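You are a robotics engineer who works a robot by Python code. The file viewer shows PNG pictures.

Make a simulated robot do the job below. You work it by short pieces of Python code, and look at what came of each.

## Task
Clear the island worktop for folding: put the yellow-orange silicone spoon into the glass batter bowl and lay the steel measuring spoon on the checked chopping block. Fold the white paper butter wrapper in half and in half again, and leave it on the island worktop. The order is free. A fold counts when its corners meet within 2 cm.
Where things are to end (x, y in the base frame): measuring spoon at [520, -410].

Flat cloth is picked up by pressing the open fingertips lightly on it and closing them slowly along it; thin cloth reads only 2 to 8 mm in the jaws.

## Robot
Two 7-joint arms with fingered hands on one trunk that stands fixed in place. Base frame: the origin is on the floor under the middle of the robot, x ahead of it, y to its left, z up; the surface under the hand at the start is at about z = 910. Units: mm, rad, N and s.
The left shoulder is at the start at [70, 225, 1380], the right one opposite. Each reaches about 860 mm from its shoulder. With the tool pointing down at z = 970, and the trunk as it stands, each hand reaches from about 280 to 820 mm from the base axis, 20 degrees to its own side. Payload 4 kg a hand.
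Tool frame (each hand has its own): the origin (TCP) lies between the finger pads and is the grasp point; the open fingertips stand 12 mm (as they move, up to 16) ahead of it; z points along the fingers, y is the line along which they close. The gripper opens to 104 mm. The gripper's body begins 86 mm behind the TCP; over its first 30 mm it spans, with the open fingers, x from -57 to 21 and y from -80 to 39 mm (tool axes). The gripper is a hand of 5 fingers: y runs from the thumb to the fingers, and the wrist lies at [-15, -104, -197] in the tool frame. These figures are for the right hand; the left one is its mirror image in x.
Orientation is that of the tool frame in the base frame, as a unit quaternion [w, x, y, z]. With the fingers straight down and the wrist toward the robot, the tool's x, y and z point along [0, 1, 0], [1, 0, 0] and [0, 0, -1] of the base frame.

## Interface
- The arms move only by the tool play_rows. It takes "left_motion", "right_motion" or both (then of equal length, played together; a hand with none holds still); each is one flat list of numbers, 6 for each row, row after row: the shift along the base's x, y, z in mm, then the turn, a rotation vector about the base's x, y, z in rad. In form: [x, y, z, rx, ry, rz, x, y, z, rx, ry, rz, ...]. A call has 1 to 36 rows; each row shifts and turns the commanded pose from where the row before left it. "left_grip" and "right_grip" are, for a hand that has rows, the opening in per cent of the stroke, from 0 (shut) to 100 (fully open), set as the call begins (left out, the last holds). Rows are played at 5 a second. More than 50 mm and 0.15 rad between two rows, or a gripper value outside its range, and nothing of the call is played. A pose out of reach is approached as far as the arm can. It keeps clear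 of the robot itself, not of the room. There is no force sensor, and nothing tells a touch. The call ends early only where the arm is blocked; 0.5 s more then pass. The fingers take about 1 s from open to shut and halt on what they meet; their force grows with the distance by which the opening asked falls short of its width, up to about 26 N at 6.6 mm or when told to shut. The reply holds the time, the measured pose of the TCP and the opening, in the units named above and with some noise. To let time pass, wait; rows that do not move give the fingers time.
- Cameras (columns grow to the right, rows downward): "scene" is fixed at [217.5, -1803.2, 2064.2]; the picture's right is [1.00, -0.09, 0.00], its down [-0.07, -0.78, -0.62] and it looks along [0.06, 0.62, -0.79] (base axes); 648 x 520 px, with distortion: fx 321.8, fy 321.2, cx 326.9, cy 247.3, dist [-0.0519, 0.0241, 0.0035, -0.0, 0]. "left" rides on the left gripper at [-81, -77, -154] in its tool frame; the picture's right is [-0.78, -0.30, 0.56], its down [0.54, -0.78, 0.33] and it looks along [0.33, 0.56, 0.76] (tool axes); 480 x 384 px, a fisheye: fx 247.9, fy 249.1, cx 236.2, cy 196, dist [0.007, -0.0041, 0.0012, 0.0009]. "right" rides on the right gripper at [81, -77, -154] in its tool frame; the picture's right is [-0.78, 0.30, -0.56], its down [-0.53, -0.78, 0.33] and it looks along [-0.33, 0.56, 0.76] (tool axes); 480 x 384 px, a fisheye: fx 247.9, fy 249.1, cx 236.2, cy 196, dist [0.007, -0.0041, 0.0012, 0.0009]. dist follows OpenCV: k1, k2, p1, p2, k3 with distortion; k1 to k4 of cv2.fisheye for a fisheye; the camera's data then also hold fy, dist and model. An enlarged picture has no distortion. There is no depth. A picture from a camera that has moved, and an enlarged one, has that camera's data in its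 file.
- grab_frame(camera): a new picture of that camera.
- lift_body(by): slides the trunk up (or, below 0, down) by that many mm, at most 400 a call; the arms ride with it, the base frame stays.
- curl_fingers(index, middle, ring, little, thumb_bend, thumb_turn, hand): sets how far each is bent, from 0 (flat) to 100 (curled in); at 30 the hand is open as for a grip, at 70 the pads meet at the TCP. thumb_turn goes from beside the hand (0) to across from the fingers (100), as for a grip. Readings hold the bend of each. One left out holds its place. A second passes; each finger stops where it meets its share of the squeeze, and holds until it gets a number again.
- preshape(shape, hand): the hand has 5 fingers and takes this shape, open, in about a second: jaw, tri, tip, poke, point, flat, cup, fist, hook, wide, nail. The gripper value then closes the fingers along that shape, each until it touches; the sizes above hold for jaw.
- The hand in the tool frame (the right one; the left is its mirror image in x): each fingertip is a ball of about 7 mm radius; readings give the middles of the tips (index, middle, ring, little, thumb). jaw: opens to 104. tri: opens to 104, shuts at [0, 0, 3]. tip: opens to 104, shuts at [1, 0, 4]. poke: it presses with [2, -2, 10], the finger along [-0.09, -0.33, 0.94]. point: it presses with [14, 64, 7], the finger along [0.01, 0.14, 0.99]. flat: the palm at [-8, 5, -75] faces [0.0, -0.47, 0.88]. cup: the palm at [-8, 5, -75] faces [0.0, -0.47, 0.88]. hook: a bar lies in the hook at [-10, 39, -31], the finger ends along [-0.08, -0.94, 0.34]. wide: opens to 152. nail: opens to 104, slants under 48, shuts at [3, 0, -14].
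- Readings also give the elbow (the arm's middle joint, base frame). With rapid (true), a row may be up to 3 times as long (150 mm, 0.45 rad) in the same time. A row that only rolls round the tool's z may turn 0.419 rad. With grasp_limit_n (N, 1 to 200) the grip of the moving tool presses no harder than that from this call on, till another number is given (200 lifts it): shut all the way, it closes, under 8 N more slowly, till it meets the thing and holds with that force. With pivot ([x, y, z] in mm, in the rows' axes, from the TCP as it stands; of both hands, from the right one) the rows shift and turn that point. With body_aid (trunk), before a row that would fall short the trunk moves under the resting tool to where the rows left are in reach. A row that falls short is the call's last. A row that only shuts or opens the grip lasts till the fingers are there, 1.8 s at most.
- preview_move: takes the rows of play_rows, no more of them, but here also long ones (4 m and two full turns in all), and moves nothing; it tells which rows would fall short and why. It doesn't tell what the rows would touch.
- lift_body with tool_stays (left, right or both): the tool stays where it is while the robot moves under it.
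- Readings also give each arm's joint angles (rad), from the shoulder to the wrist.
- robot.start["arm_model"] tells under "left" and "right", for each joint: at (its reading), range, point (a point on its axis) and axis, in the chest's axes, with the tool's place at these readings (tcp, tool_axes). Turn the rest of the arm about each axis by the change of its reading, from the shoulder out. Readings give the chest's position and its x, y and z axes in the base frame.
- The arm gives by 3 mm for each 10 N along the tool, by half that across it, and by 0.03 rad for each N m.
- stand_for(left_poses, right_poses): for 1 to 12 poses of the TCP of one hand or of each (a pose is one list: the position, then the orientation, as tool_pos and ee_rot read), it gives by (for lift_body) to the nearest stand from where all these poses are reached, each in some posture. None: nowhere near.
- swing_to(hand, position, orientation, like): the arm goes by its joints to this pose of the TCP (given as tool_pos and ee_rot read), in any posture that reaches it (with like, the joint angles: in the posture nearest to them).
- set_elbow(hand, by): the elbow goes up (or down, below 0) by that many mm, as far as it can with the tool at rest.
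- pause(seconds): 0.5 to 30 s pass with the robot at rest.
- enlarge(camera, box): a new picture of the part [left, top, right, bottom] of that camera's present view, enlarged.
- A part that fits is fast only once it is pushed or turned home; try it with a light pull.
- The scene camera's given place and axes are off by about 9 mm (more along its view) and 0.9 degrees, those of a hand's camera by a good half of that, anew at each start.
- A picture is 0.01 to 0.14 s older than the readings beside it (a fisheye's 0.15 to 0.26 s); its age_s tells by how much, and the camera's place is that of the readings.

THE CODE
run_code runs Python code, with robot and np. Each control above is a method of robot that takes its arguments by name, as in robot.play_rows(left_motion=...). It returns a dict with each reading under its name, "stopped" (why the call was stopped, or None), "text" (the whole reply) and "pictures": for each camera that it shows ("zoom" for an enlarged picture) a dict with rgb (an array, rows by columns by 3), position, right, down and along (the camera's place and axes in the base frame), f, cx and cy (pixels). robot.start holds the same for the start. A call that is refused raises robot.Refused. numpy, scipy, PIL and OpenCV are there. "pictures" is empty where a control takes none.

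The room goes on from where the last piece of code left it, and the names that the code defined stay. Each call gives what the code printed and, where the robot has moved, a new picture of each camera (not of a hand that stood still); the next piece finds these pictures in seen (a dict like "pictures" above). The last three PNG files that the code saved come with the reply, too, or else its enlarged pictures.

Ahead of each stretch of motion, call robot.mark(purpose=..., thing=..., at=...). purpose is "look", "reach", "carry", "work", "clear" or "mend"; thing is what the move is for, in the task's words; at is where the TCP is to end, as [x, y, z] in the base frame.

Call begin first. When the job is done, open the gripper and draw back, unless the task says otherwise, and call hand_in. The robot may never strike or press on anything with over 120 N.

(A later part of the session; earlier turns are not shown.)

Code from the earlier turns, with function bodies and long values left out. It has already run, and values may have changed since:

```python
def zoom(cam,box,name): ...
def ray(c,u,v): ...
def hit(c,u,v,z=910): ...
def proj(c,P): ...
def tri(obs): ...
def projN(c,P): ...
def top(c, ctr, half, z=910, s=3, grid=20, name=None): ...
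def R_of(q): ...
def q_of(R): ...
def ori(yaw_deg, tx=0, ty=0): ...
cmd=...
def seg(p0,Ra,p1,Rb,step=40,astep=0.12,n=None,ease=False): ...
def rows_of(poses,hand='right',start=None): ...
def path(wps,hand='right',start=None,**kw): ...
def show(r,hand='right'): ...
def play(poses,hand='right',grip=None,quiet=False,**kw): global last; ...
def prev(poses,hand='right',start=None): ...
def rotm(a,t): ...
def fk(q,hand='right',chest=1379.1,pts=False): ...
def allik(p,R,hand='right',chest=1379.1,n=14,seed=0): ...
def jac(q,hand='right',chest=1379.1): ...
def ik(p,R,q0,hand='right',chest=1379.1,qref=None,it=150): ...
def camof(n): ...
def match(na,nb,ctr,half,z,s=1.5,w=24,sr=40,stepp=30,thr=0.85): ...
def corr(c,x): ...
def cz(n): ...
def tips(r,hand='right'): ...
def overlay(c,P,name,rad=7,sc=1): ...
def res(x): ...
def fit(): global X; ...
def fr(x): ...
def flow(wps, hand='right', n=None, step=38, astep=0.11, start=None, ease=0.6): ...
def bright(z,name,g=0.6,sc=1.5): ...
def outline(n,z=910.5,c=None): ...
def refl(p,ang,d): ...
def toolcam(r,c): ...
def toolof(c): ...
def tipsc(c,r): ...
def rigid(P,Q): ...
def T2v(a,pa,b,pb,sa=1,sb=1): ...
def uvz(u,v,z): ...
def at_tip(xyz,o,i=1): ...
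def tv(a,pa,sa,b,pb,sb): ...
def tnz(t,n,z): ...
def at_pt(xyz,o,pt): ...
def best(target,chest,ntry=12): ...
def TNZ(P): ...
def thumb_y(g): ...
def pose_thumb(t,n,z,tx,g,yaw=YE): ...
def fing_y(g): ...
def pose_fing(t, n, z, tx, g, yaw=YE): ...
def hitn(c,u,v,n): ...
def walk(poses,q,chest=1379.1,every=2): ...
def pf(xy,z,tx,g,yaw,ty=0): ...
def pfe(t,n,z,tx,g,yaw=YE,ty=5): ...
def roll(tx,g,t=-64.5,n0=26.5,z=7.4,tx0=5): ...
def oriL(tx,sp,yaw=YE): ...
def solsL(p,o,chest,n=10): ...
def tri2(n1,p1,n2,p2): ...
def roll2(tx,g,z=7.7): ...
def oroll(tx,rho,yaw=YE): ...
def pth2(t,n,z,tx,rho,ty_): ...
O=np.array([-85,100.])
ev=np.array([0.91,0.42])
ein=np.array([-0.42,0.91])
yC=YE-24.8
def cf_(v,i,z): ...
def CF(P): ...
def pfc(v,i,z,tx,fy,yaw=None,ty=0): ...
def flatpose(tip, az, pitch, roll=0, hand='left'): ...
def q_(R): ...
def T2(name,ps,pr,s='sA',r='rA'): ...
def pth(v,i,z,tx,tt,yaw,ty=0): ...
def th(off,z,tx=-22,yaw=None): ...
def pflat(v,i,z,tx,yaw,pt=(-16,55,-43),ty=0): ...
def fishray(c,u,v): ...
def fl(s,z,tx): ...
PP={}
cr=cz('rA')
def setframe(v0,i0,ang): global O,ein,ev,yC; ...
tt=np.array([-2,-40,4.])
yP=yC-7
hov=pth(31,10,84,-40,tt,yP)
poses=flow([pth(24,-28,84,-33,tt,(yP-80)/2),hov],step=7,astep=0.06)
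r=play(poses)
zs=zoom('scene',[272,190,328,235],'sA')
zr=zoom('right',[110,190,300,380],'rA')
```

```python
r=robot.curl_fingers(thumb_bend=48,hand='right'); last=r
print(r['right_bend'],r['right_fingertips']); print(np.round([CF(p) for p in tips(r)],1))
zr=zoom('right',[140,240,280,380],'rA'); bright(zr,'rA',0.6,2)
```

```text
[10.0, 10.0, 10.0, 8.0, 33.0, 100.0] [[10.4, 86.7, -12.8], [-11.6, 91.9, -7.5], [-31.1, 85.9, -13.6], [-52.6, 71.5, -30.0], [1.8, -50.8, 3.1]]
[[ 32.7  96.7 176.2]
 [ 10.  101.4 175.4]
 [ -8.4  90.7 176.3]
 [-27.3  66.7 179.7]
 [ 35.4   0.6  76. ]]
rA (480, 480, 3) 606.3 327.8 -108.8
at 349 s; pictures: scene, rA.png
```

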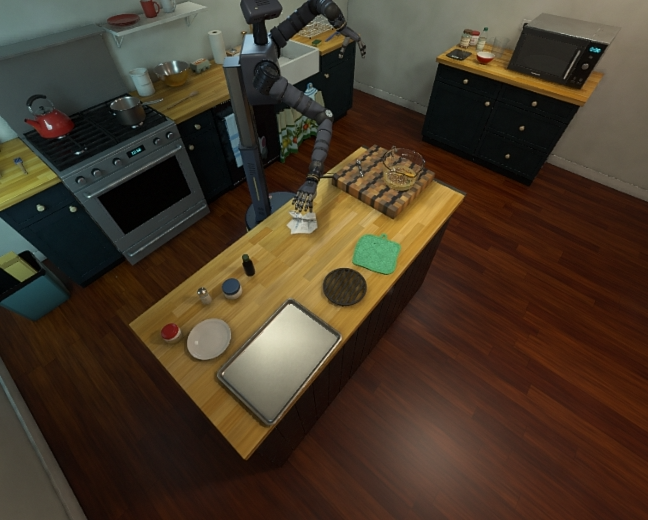

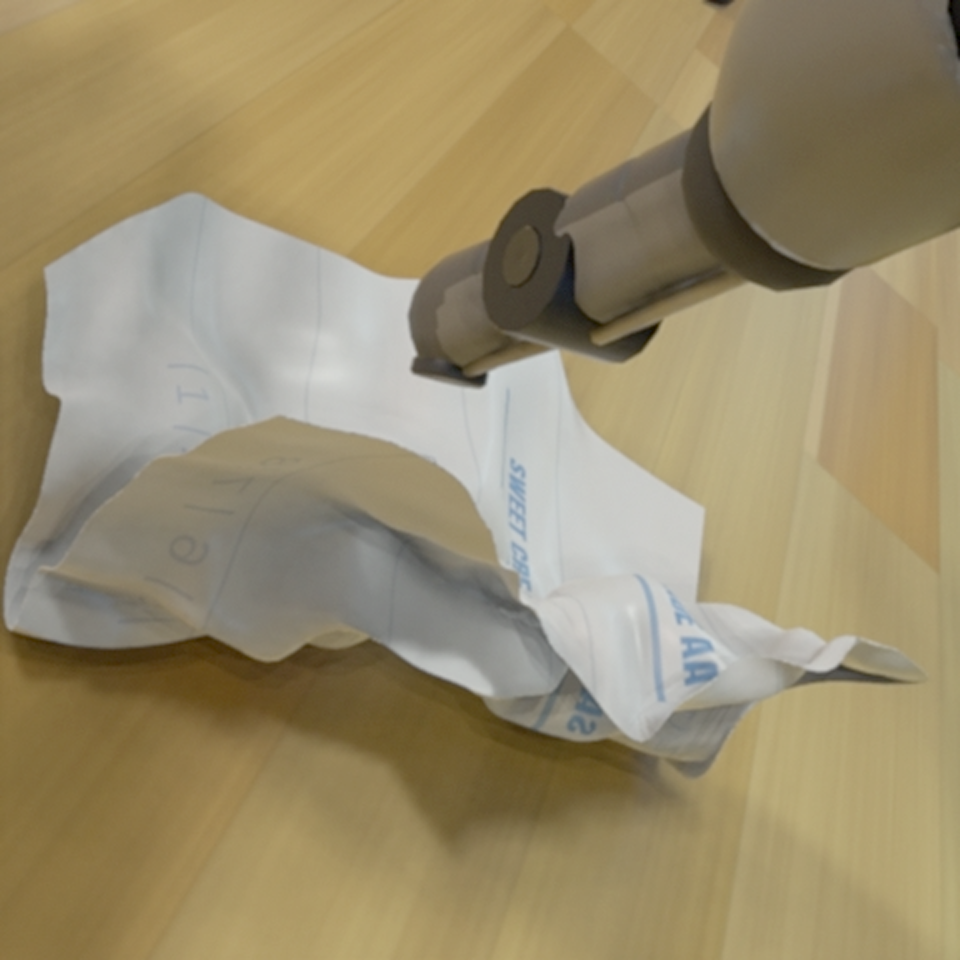

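```python
cr=cz('rA'); pc,Rc=cmd['right']
d=np.array(hit(cr,520/2,255/2,900))-np.array(cr['position']); d=Rc.inv().apply(d/np.linalg.norm(d))
o=np.array([81,-77,-154.]); IP=o+d*(11-81)/d[0]; print('IP',np.round(IP,1))
tt=np.array(last['right_fingertips'][4])
path_=[(4,71,-42),(7,65,-44),(6,61,-45),(-1,57,-45),(-8,53,-45),(-14,48,-45),(-19,43,-45),(-24,37,-44),(-28,30,-43),(-31,23,-42),(-34,16,-41),(-35,11.5,-40),(-35,9,-40)]
poses=[pth(34,i,z,tx,tt,yP) for i,z,tx in path_]
prev(poses)
robot.mark(purpose='work',thing='white paper butter wrapper',at=[float(x) for x in poses[-1][0]])
r=play(poses)
print(r['right_fingertips']); print(np.round([CF(p) for p in tips(r)],1))
zs=zoom('scene',[272,190,328,235],'sA'); bright(zs,'sA',0.7,1.5)
zr=zoom('right',[80,120,320,360],'rA'); bright(zr,'rA',0.6,2)
```

```text
IP [ 11.  -43.1  -5. ]
every row is in reach
right fingertips at the last pose, as now bent (base frame): [[220.0, -777.0, 1018.0], [197.0, -778.0, 1017.0], [182.0, -764.0, 1018.0], [169.0, -735.0, 1022.0], [245.0, -686.0, 918.0]]
t 351.9 stopped None pos [ 228.7 -720.8  955. ] err [-0.82  0.24  1.47] rot err(deg) [ 0.1  -0.08  0.02] w 121.6
 bend [10.0, 10.0, 10.0, 9.0, 33.0, 100.0] joints [0.836, -0.031, 1.915, 1.477, 0.255, 0.222, -1.019] elbow [311.5, -233.8, 1153.3] chest [0.4, -0.7, 1380.5]
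 tips [[218.8, -779.2, 1020.4], [195.6, -778.7, 1019.7], [180.1, -764.1, 1020.5], [167.6, -736.1, 1022.5], [243.2, -687.3, 921.1]]
[[10.4, 86.7, -12.8], [-11.6, 91.9, -7.5], [-31.1, 85.9, -13.6], [-52.3, 70.2, -29.4], [2.3, -49.7, 2.7]]
[[ 30.1  60.6 110.9]
 [  7.4  65.2 110.2]
 [-11.   54.4 111. ]
 [-29.4  29.7 113. ]
 [ 33.7 -34.6  11.6]]
sA (520, 648, 3) 3685.4 633.1 660.6
rA (480, 480, 3) 369.1 326.5 136.7
at 352 s; pictures: scene, right, sA.png, rA.png
```

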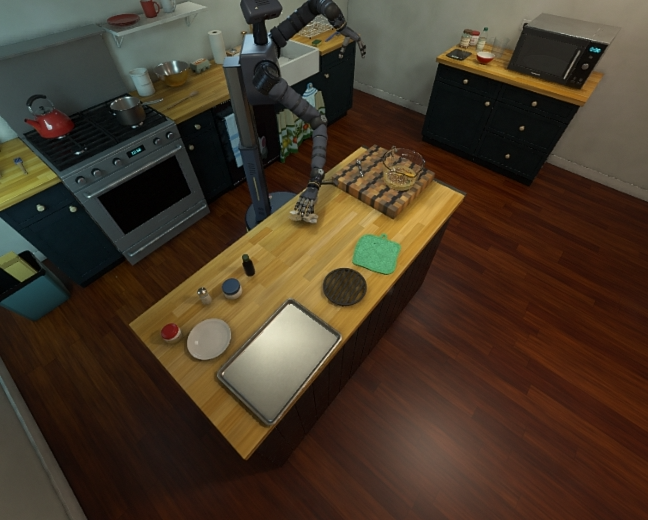

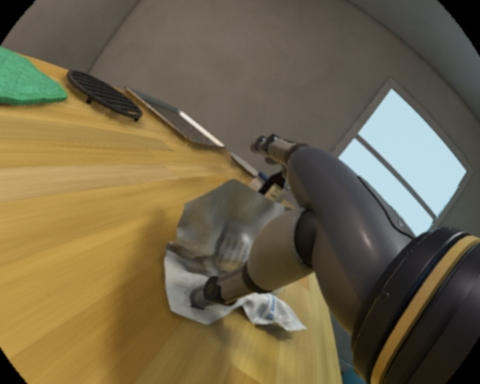

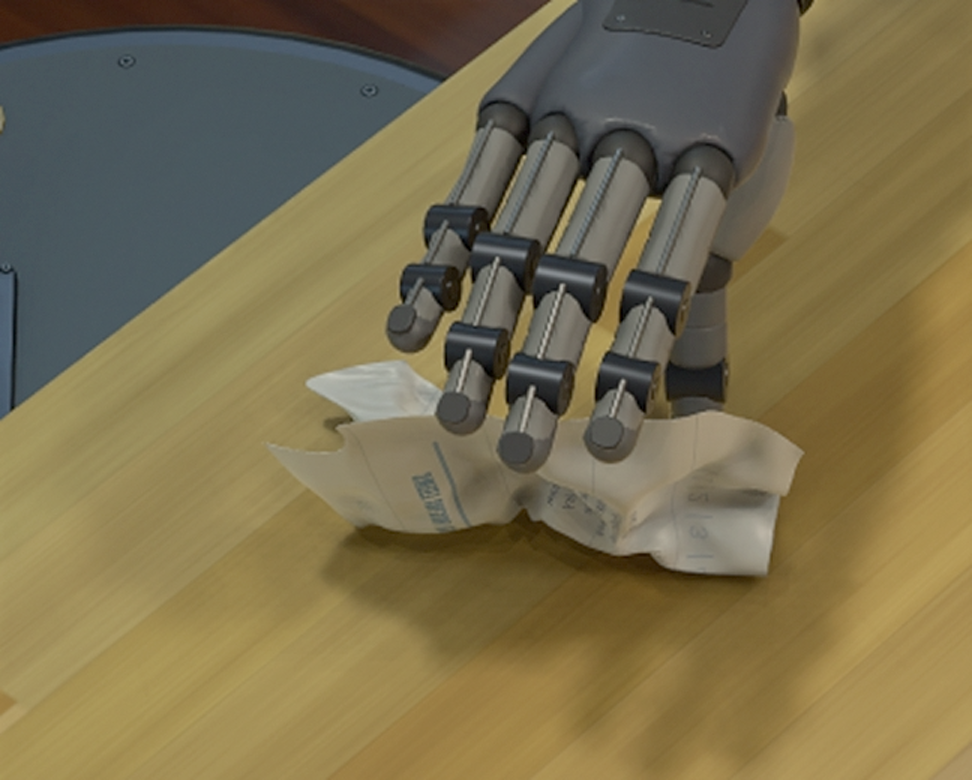

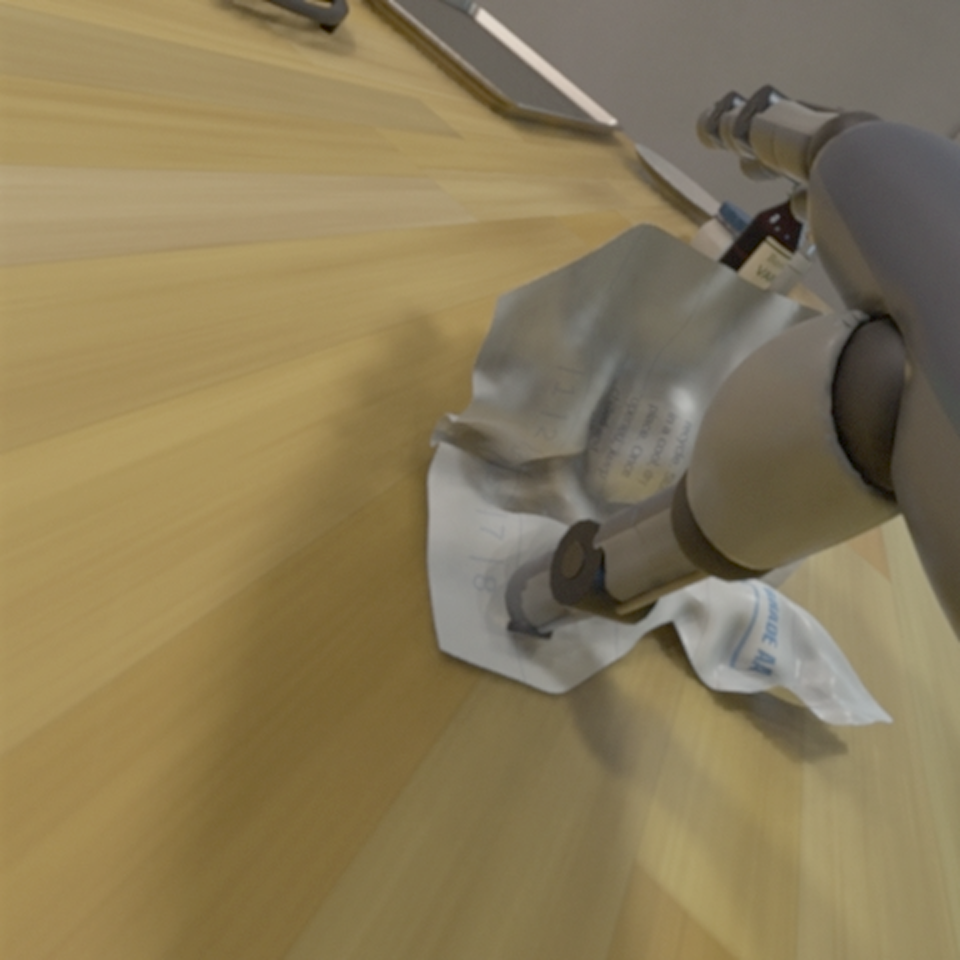

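```python
for n_,a,b in [('A',(306,382),(892,720)),('B',(405,361),(835,724)),('I',(803,452),(499,297)),('J',(715,411),(645,224)),('J',(690,416),(645,224)),('apex',(767,574),(430,440))]:
    PP[n_]=T2(n_,a,b)
cr=cz('rA'); cs=cz('sA')
for nm,px in [('F',(441,650)),('E',(558,692)),('C',(715,690)),('D',(670,623))]:
    print(nm,[np.round(CF(hit(cr,px[0]/2,px[1]/2,909.5+h))) for h in (2,10)])
for nm,px in [('r1',(680,572)),('r2',(615,555)),('r3',(525,510)),('r4',(430,533)),('r5',(355,528))]:
    print(nm,[np.round(CF(hit(cs,px[0]/1.5,px[1]/1.5,909.5+h))) for h in (2,10,20)])
for nm,px in [('N',(268,444)),('L',(338,429)),('K',(560,420))]:
    print(nm,[np.round(CF(hit(cs,px[0]/1.5,px[1]/1.5,909.5+h))) for h in (50,60,70,80,90)])
```

```text
A [-82. -40.  15.] 0.6
B [-53. -48.  17.] 1.3
I [71.  4. 51.] 0.5
J [48. 19. 81.] 2.2
J [44. 24. 81.] 0.2
apex [60.  9.  5.] 0.1
F [array([ 53., -48.,   2.]), array([ 57., -55.,  10.])]
E [array([ 25., -50.,   2.]), array([ 31., -57.,  10.])]
C [array([-27., -36.,   2.]), array([-17., -44.,  10.])]
D [array([-17., -19.,   2.]), array([ -7., -28.,  10.])]
r1 [array([35.,  8.,  2.]), array([37., 16., 10.]), array([39., 25., 20.])]
r2 [array([16.,  4.,  2.]), array([17., 12., 10.]), array([20., 21., 20.])]
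r3 [array([-13., -10.,   2.]), array([-11.,  -2.,  10.]), array([-8.,  7., 20.])]
r4 [array([-38.,   3.,   2.]), array([-36.,  10.,  10.]), array([-33.,  19.,  20.])]
r5 [array([-60.,   3.,   2.]), array([-57.,  11.,  10.]), array([-55.,  20.,  20.])]
N [array([-76.,  19.,  50.]), array([-73.,  28.,  60.]), array([-70.,  38.,  70.]), array([-67.,  47.,  80.]), array([-64.,  57.,  90.])]
L [array([-58.,  11.,  50.]), array([-56.,  20.,  60.]), array([-53.,  30.,  70.]), array([-50.,  39.,  80.]), array([-47.,  49.,  90.])]
K [array([ 2., -0., 50.]), array([ 4.,  9., 60.]), array([ 7., 19., 70.]), array([ 9., 28., 80.]), array([11., 38., 90.])]
at 352 s; pictures: none, as the robot has not moved
```

```python
yQ=yC-32
poses=[pth(34,-35,9,-40,tt,yP+(yQ-yP)*k) for k in (0.1,0.3,0.5,0.7,0.9,1)]
prev(poses)
r=play(poses,quiet=True)
zr=zoom('right',[80,120,320,360],'rB'); bright(zr,'rB',0.6,2)
cr=cz('rB')
print(np.round([CF(p) for p in tips(r)],1))
zs=zoom('scene',[272,190,328,235],'sB'); bright(zs,'sB',0.7,1.5)
```

```text
every row is in reach
right fingertips at the last pose, as now bent (base frame): [[184.0, -758.0, 1018.0], [163.0, -750.0, 1017.0], [154.0, -730.0, 1018.0], [155.0, -699.0, 1020.0], [244.0, -686.0, 918.0]]
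rB (480, 480, 3) 369.1 326.5 136.7
[[ -9.1  48.5 108.9]
 [-31.8  43.1 108.2]
 [-43.8  25.5 109.1]
 [-50.1  -4.6 111.3]
 [ 33.5 -36.2  10. ]]
sB (520, 648, 3) 3685.4 633.1 660.6
at 354 s; pictures: scene, right, rB.png, sB.png
```

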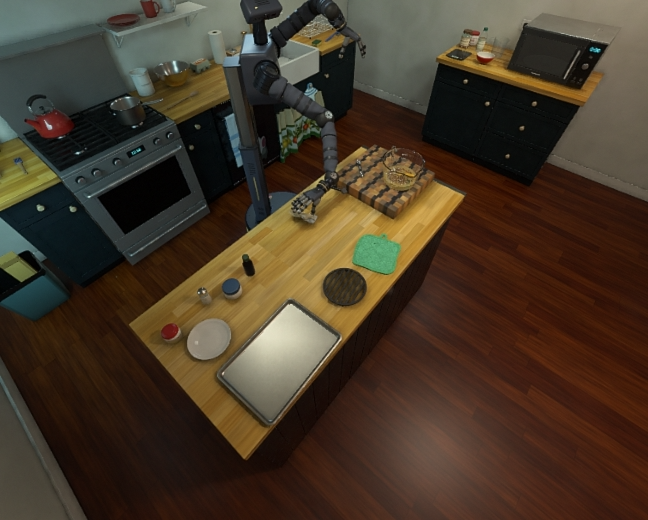

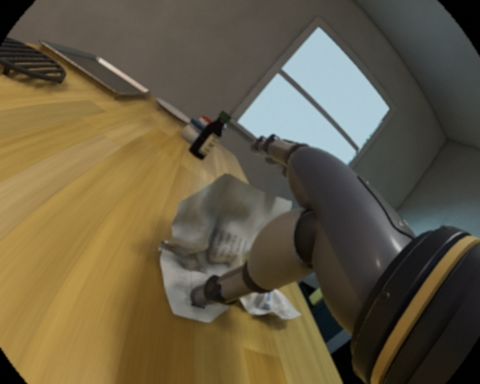

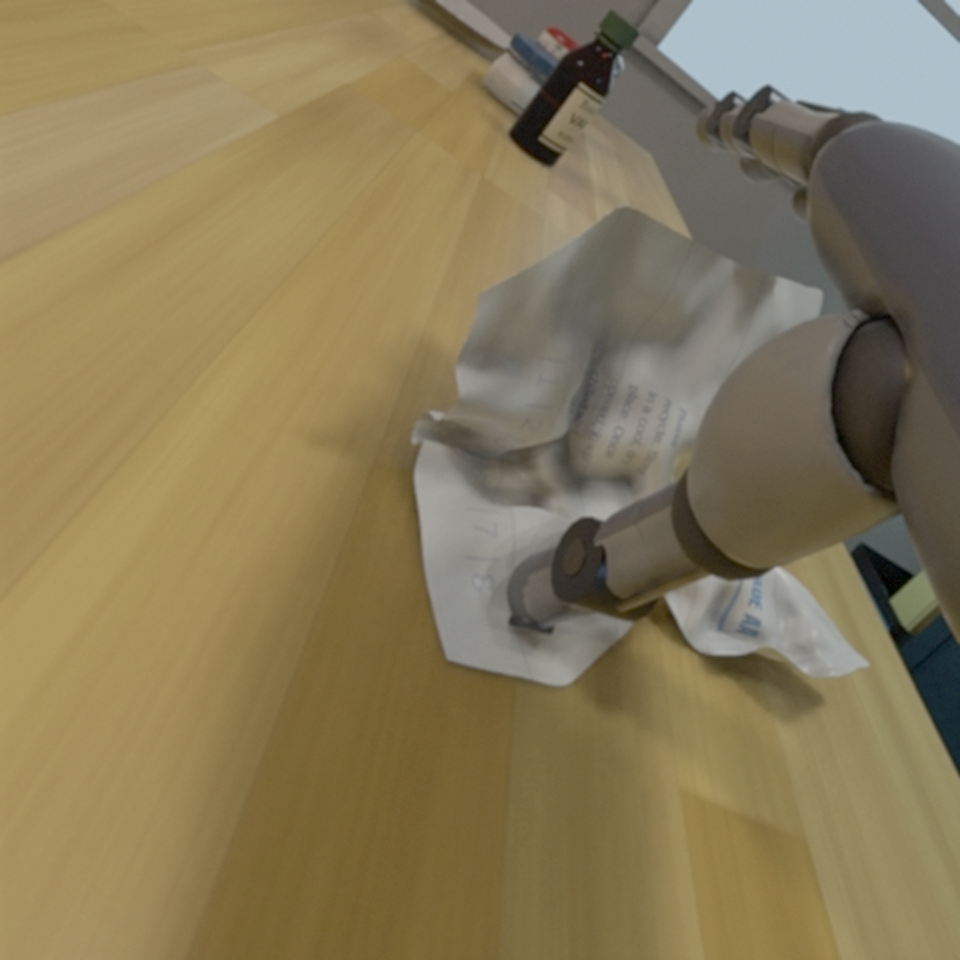

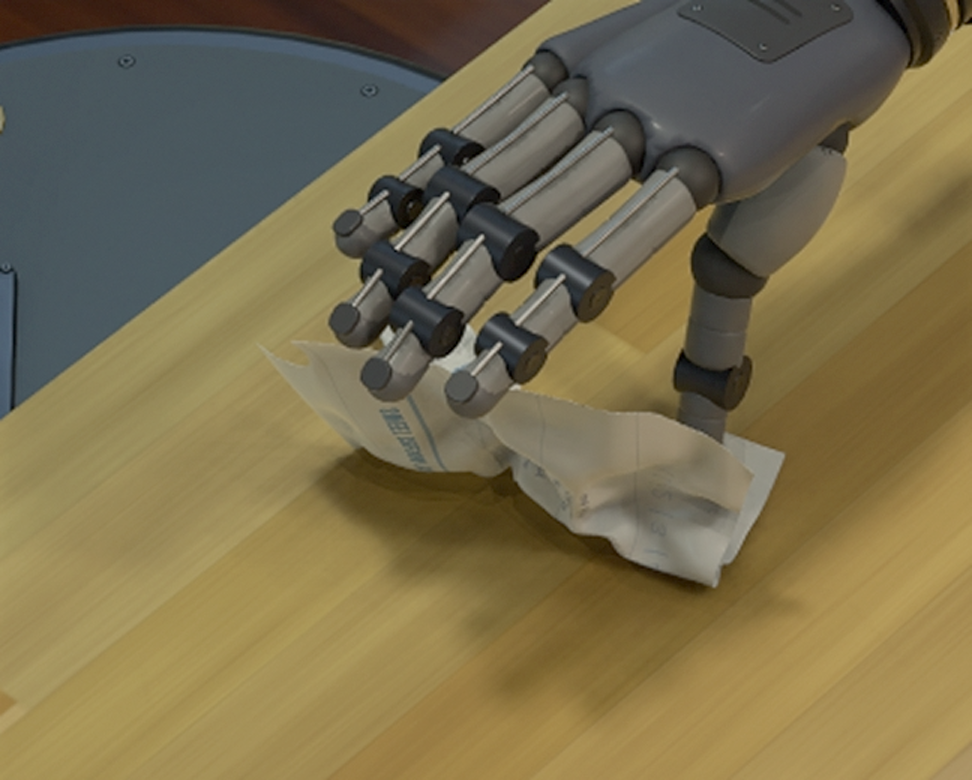

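```python
cs=cz('sB')
ap=T2('apex',(716,586),(413,442),'sB','rB')
rv=hit(cs,355/1.5,447/1.5,909.5+6); print(np.round(CF(rv)))
a,b=CF(ap),CF(rv); ang=np.degrees(np.arctan2(a[1]-b[1],a[0]-b[0])); print(ang)
PP={}
for n_,a_,b_ in [('I',(752,476),(479,295)),('J',(660,414),(626,207)),('L',(290,341),(822,291)),('F',(785,453),(447,660))]:
    PP[n_]=T2(n_,a_,b_,'sB','rB')
setframe((a[0]+b[0])/2,(a[1]+b[1])/2,ang)
print(yC,O)
for k in PP: print(k,np.round(CF(PP[k])))
print(np.round([CF(p) for p in tips(last)],1))
```

```text
apex [46. 13.  3.] 0.5
[-65. -24.   6.]
18.469621948609728
I [58. 12. 49.] 0.4
J [33. 19. 79.] 2.7
L [-68.  15.  87.] 0.3
F [ 57. -43.   0.] 0.1
-121.2027358221734 [-83.77 148.  ]
I [70. -4. 49.]
J [49. 10. 79.]
L [-49.  38.  87.]
F [ 51. -56.   0.]
[[ 17.6  51.4 108.9]
 [ -5.6  53.5 108.2]
 [-22.6  40.6 109.1]
 [-38.1  14.1 111.3]
 [ 31.2 -42.4  10. ]]
at 354 s; pictures: none, as the robot has not moved
```

```python
tp=CF(cmd['right'][0]+cmd['right'][1].apply(tt)); print(tp)
def rollth(tx,z=9): 
    dd=8*np.radians(tx+40); return pth(tp[0]-0.23*dd,tp[1]+0.97*dd,z,tx,tt,yQ)
r=play([rollth(t_) for t_ in (-37,-32,-28)],quiet=True)
r=robot.curl_fingers(index=66,middle=66,ring=64,hand='right'); last=r
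print(r['right_bend'],np.round([CF(p) for p in tips(r)],1))
r=play([rollth(t_,z_) for t_,z_ in ((-30,9),(-33,9),(-37,9),(-41,9),(-45,9.2),(-49,9.4),(-52,9.5))])
print(r['right_fingertips']); print(np.round([CF(p) for p in tips(r)],1))
zs=zoom('scene',[268,190,324,235],'sA'); bright(zs,'sA',0.7,1.5)
zr=zoom('right',[80,120,320,360],'rA'); bright(zr,'rA',0.6,2)
```

```text
[ 32.14 -41.62   9.  ]
[45.0, 45.0, 48.0, 9.0, 38.0, 94.0] [[ 19.   36.5  47.5]
 [ -0.4  32.7  46.5]
 [-15.8  23.9  47.5]
 [-42.9  35.3  94.5]
 [ 40.2 -42.4  10.4]]
t 359.6 stopped None pos [ 223.9 -704.1  962.6] err [0.4  0.73 1.66] rot err(deg) [ 0.06 -0.33 -0.1 ] w 40.9
 bend [67.0, 66.0, 64.0, 9.0, 45.0, 99.0] joints [0.892, 0.115, 1.97, 1.049, 0.15, 0.997, -0.925] elbow [321.0, -282.3, 1171.1] chest [0.2, -0.7, 1380.6]
 tips [[221.2, -716.0, 969.2], [209.1, -704.6, 970.0], [197.2, -690.9, 974.4], [172.2, -681.5, 1035.7], [242.8, -687.5, 927.4]]
[[6.5, 11.6, 4.0], [-10.1, 12.5, 3.9], [-28.2, 15.2, 0.0], [-52.3, 70.2, -29.4], [1.6, -43.2, 2.1]]
[[ 28.   -5.   59.7]
 [ 11.7  -8.5  60.5]
 [ -5.6 -14.1  64.9]
 [-31.9  -9.2 126.2]
 [ 31.7 -40.7  17.9]]
sA (520, 648, 3) 3678.4 678.7 660.3
rA (480, 480, 3) 369.1 326.5 136.7
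at 360 s; pictures: scene, right, sA.png, rA.png
```

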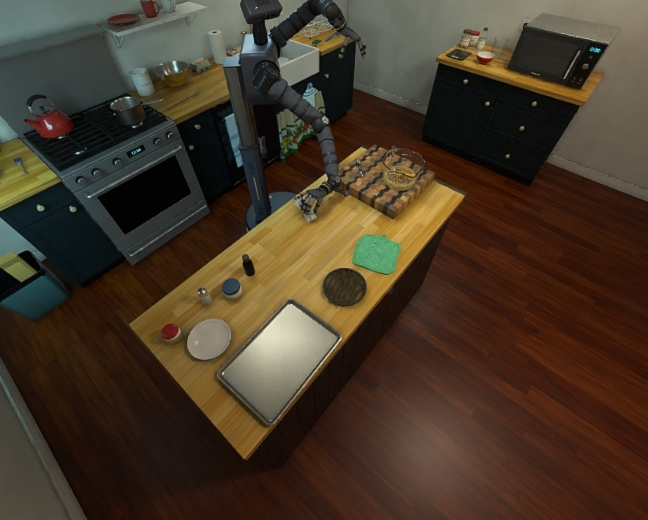

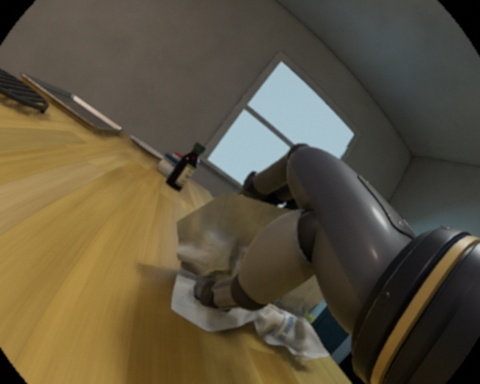

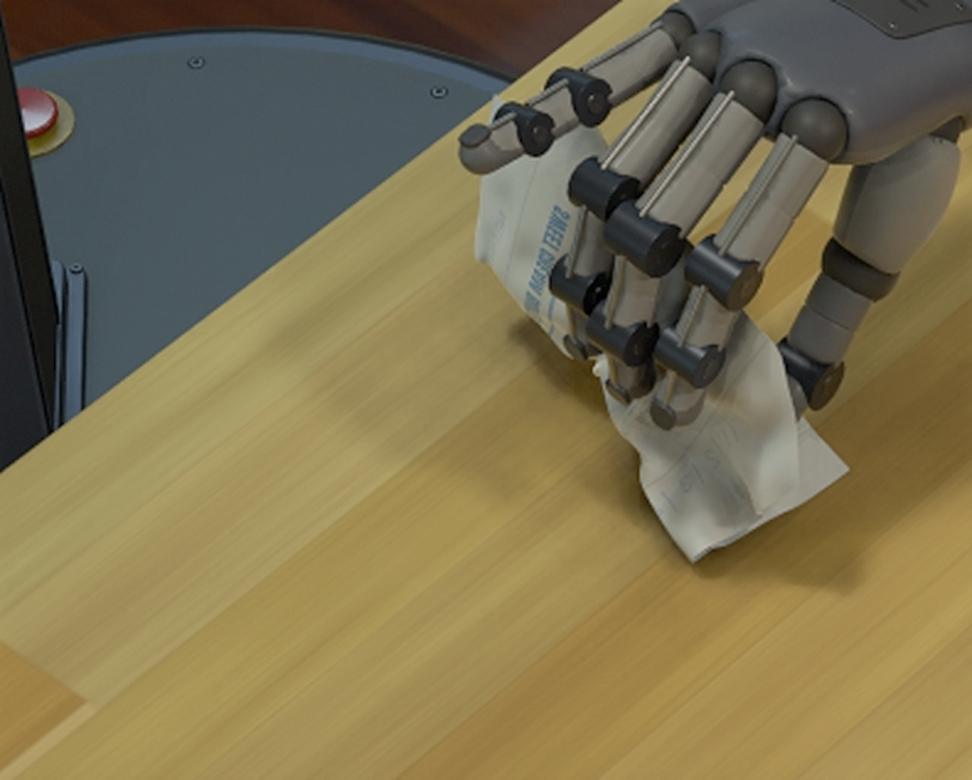

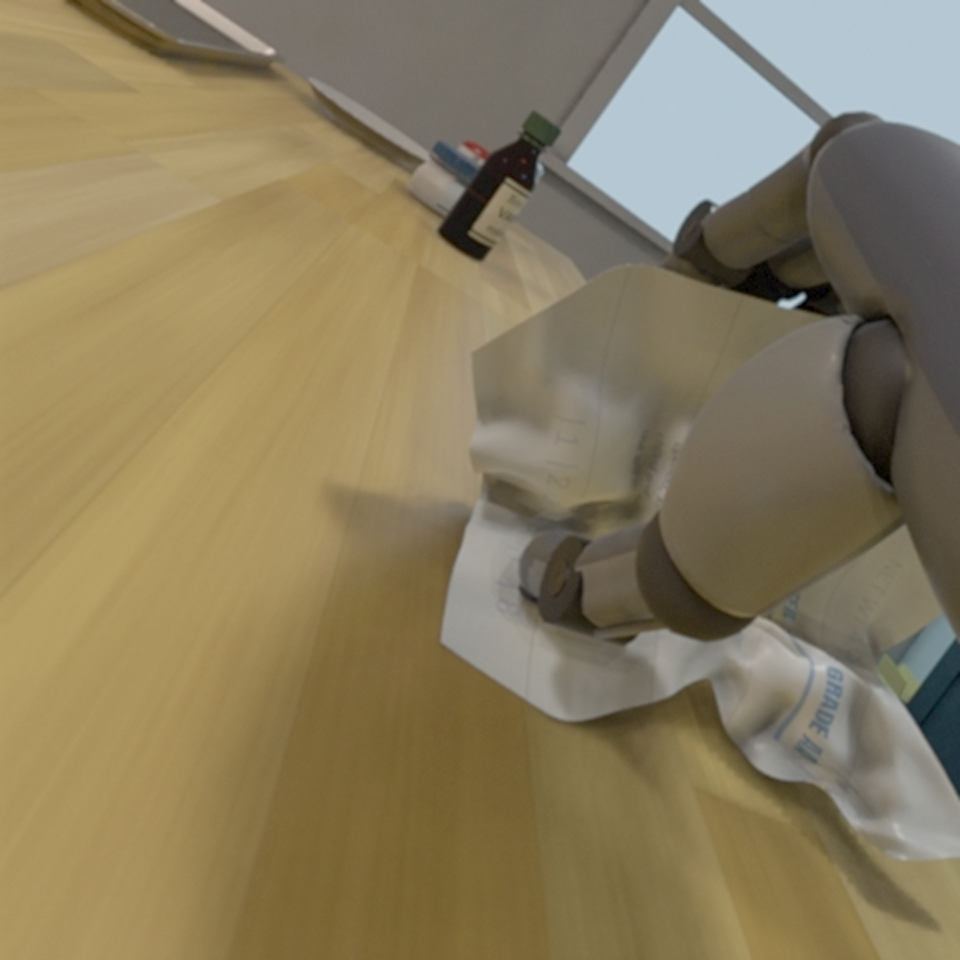

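```python
PP={}
for n_,a,b in [('apex',(697,561),(487,487)),('F',(849,468),(442,643)),('I',(800,508),(473,352)),('J',(775,340),(640,265)),('wc',(760,514),(472,450)),('rv',(480,262),(875,660))]:
    PP[n_]=T2(n_,a,b)
zr=zoom('right',[200,230,380,384],'rB'); bright(zr,'rB',0.6,2)
cr=cz('rA')
for nm,px in [('E',(575,720)),('C',(765,775)),('B',(900,858))]:
    print(nm,[np.round(CF(hit(cr,px[0]/2,px[1]/2,909.5+h))) for h in (2,10,20)])
print('shadow B',np.round(CF(hit(cr,935/2,922/2,909.5))))
zs=zoom('scene',[285,187,320,225],'sB'); bright(zs,'sB',0.7,1.5)
```

```text
apex [32.  4.  7.] 1.8
F [ 53. -51.   0.] 0.4
I [62. -0. 40.] 3.5
J [ 48. -19.  82.] 2.7
wc [48. -7. 21.] 0.4
rv [-70. -56.  28.] 1.4
rB (480, 480, 3) 465.7 84.9 -49.3
E [array([ 25., -66.,   2.]), array([ 35., -75.,  10.]), array([ 48., -87.,  20.])]
C [array([-32., -72.,   2.]), array([-16., -81.,  10.]), array([  3., -92.,  20.])]
B [array([-69., -90.,   2.]), array([-50., -97.,  10.]), array([ -27., -106.,   20.])]
shadow B [ -69. -103.    0.]
sB (520, 648, 3) 4364.5 656.2 823.2
at 360 s; pictures: rB.png, sB.png
```

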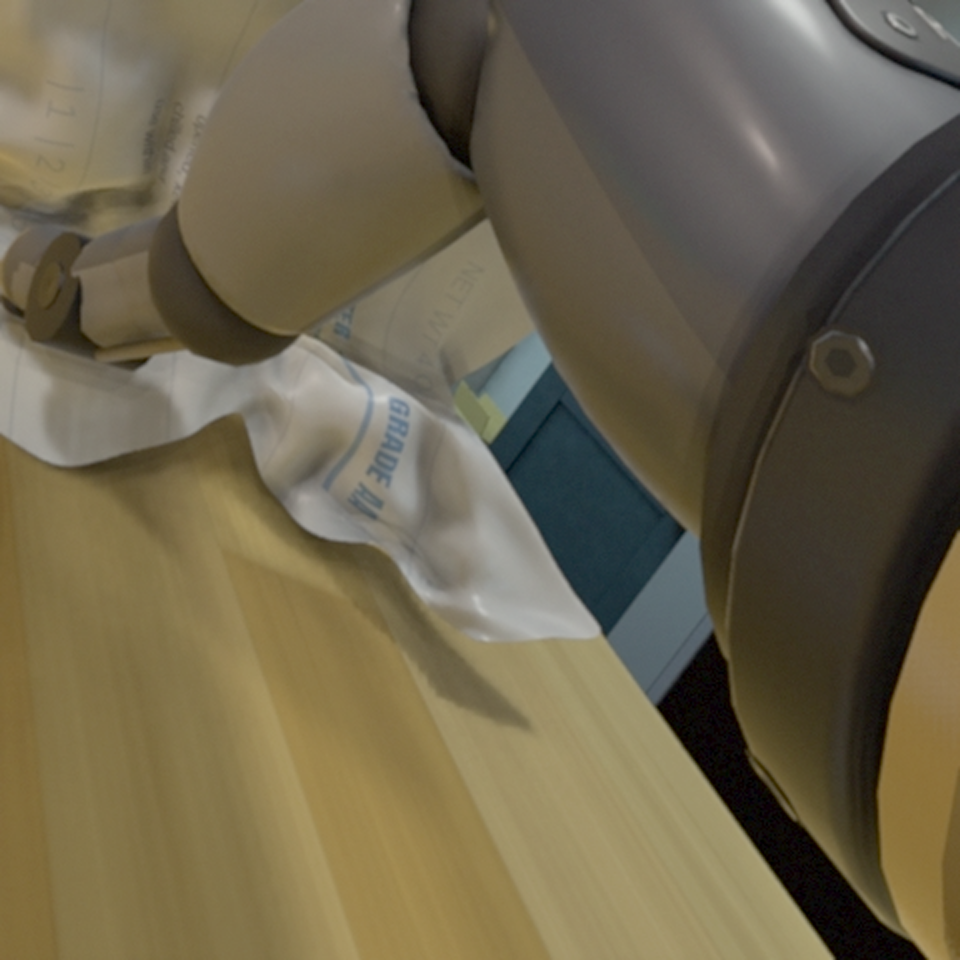

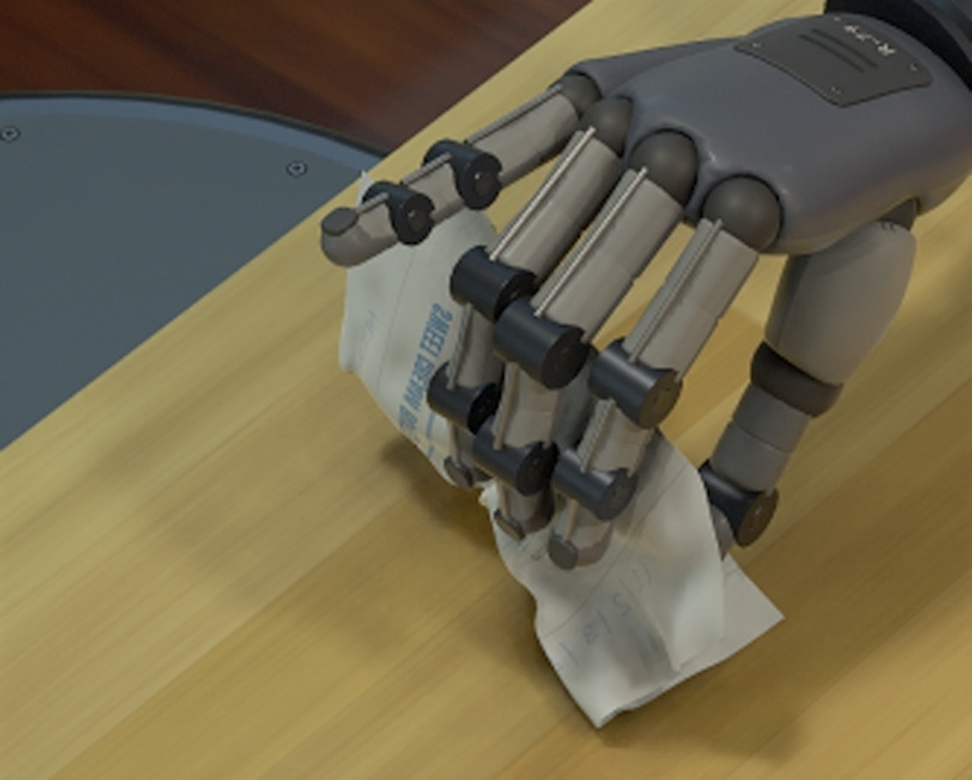

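```python
def pthb(x,y,z,tx,tt,yaw,ty=0):
    R=ori(yaw,tx,ty); return (np.array([x,y,909.5+z])-R.apply(np.array(tt,float)),R)
tt=np.array([1.6,-42.5,2.2])
a=[pthb(242.8,-687.5,14,-49,tt,yQ),pthb(242.3,-688,11,-45,tt,yQ),pthb(242,-688.3,9,-41,tt,yQ)]
b=flow([pthb(244,-687,8.6,-32,tt,yQ-2),pthb(315,-645,8.2,-18,tt,-158)],step=12,astep=0.06,start=a[-1])
print(len(b)); prev(a+b)
q=np.array(last['right_joint angles'])
for pp,RR in a+b:
    res_=ik(pp,RR,q); q=res_[0] if isinstance(res_,tuple) else res_
print(np.round(q,2))
# reach check for the next grasp
for yaw in (5,15):
  for tx in (0,-30):
    p,R=pthb(205,-620,8,tx,[0,-25,4],yaw)
    print(yaw,tx,robot.stand_for(right_poses=[list(map(float,p))+q_(R.as_matrix())])['text'][:60])
```

```text
13
every row is in reach
right fingertips at the last pose, as now bent (base frame): [[269.0, -668.0, 932.0], [262.0, -652.0, 932.0], [254.0, -637.0, 937.0], [205.0, -631.0, 981.0], [317.0, -644.0, 917.0]]
[ 1.26  0.32  2.26  1.    0.36  1.06 -1.1 ]
5 0 by: 0.0
5 -30 by: -100.0
15 0 by: 0.0
15 -30 by: -100.0
at 360 s; pictures: scene
```

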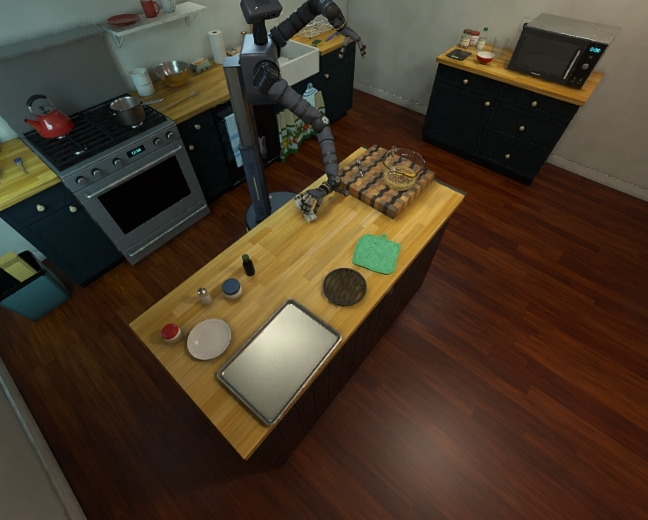

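```python
for (x,y) in ((205,-620),(240,-680),(200,-700),(260,-720)):
  row=[]
  for yaw in (-10,0,10,20):
    for tx in (-20,-30):
      p,R=pthb(x,y,8,tx,[0,-25,4],yaw)
      row.append((yaw,tx,robot.stand_for(right_poses=[list(map(float,p))+q_(R.as_matrix())])['text'][4:10]))
  print((x,y),row)
```

```text
(205, -620) [(-10, -20, '0.0'), (-10, -30, '0.0'), (0, -20, '0.0'), (0, -30, '-100.0'), (10, -20, '-100.0'), (10, -30, '-100.0'), (20, -20, '-100.0'), (20, -30, '-200.0')]
(240, -680) [(-10, -20, '-100.0'), (-10, -30, '-100.0'), (0, -20, '-100.0'), (0, -30, '-200.0'), (10, -20, '-200.0'), (10, -30, '-200.0'), (20, -20, '-300.0'), (20, -30, '-300.0')]
(200, -700) [(-10, -20, '-100.0'), (-10, -30, '-100.0'), (0, -20, '-200.0'), (0, -30, '-200.0'), (10, -20, '-300.0'), (10, -30, '-300.0'), (20, -20, '-300.0'), (20, -30, '-300.0')]
(260, -720) [(-10, -20, '-200.0'), (-10, -30, '-200.0'), (0, -20, '-300.0'), (0, -30, '-300.0'), (10, -20, '-300.0'), (10, -30, '-300.0'), (20, -20, '-300.0'), (20, -30, '-300.0')]
at 360 s; pictures: scene
```

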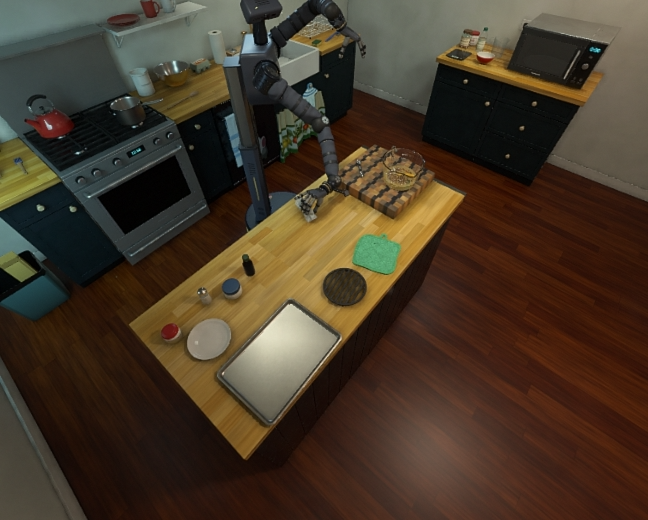

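```python
b=flow([pthb(245,-686,8.6,-34,tt,yQ-3),pthb(316,-626,8.0,-20,tt,-166)],step=12,astep=0.06,start=a[-1])
print(len(b)); prev(a+b)
robot.mark(purpose='mend',thing='white paper butter wrapper',at=[float(x) for x in b[-1][0]])
r=play(a,quiet=True)
r=robot.curl_fingers(index=12,middle=12,ring=12,hand='right'); last=r
print(r['right_bend'],r['right_fingertips'][4],np.round(tips(r)[4],1))
zs=zoom('scene',[268,190,324,235],'sA'); bright(zs,'sA',0.7,1.5)
```

```text
15
every row is in reach
right fingertips at the last pose, as now bent (base frame): [[267.0, -641.0, 934.0], [263.0, -625.0, 934.0], [258.0, -609.0, 939.0], [211.0, -596.0, 985.0], [318.0, -625.0, 916.0]]
[13.0, 13.0, 13.0, 9.0, 43.0, 100.0] [0.3, -38.3, 0.9] [ 239.6 -687.1  921.6]
sA (520, 648, 3) 3678.4 678.7 660.3
at 364 s; pictures: scene, right, sA.png
```

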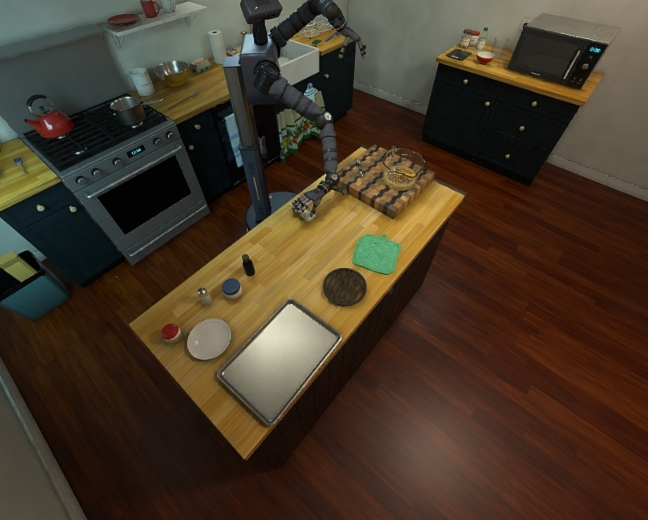

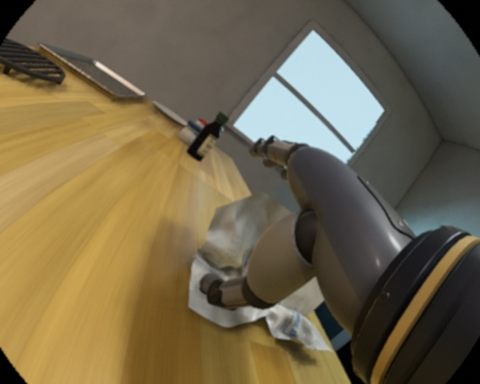

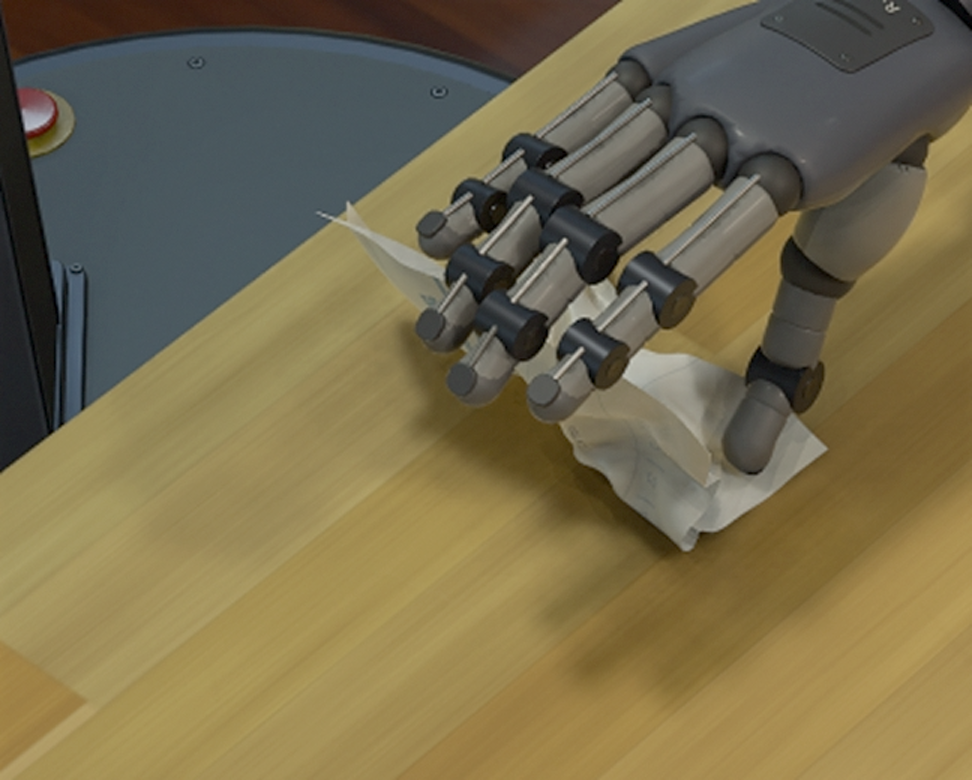

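```python
tt=np.array([0.3,-38.5,1.0])
b=flow([pthb(241,-686,9.3,-34,tt,yQ-3),pthb(314,-626,7.8,-21,tt,-166)],step=12,astep=0.06)
r=play(b)
print(r['right_fingertips'][4])
zs=zoom('scene',[284,180,340,225],'sA'); bright(zs,'sA',0.7,1.5)
zr=zoom('right',[110,120,350,360],'rA'); bright(zr,'rA',0.6,2)
```

```text
t 366.8 stopped None pos [ 280.8 -632.5  931.7] err [ 1.4   1.82 -0.33] rot err(deg) [0.05 0.28 0.28] w 103.5
 bend [12.0, 12.0, 12.0, 9.0, 49.0, 100.0] joints [1.222, 0.314, 2.246, 0.902, 0.398, 1.262, -1.004] elbow [356.7, -341.2, 1264.6] chest [0.1, -0.5, 1380.6]
 tips [[211.4, -659.4, 972.2], [199.1, -641.9, 969.7], [201.7, -622.2, 973.9], [214.9, -595.4, 984.7], [312.0, -627.0, 918.3]]
[2.4, -34.3, 1.0]
sA (520, 648, 3) 3685.4 495.0 776.0
rA (480, 480, 3) 382.0 254.9 140.9
at 367 s; pictures: scene, right, sA.png, rA.png
```

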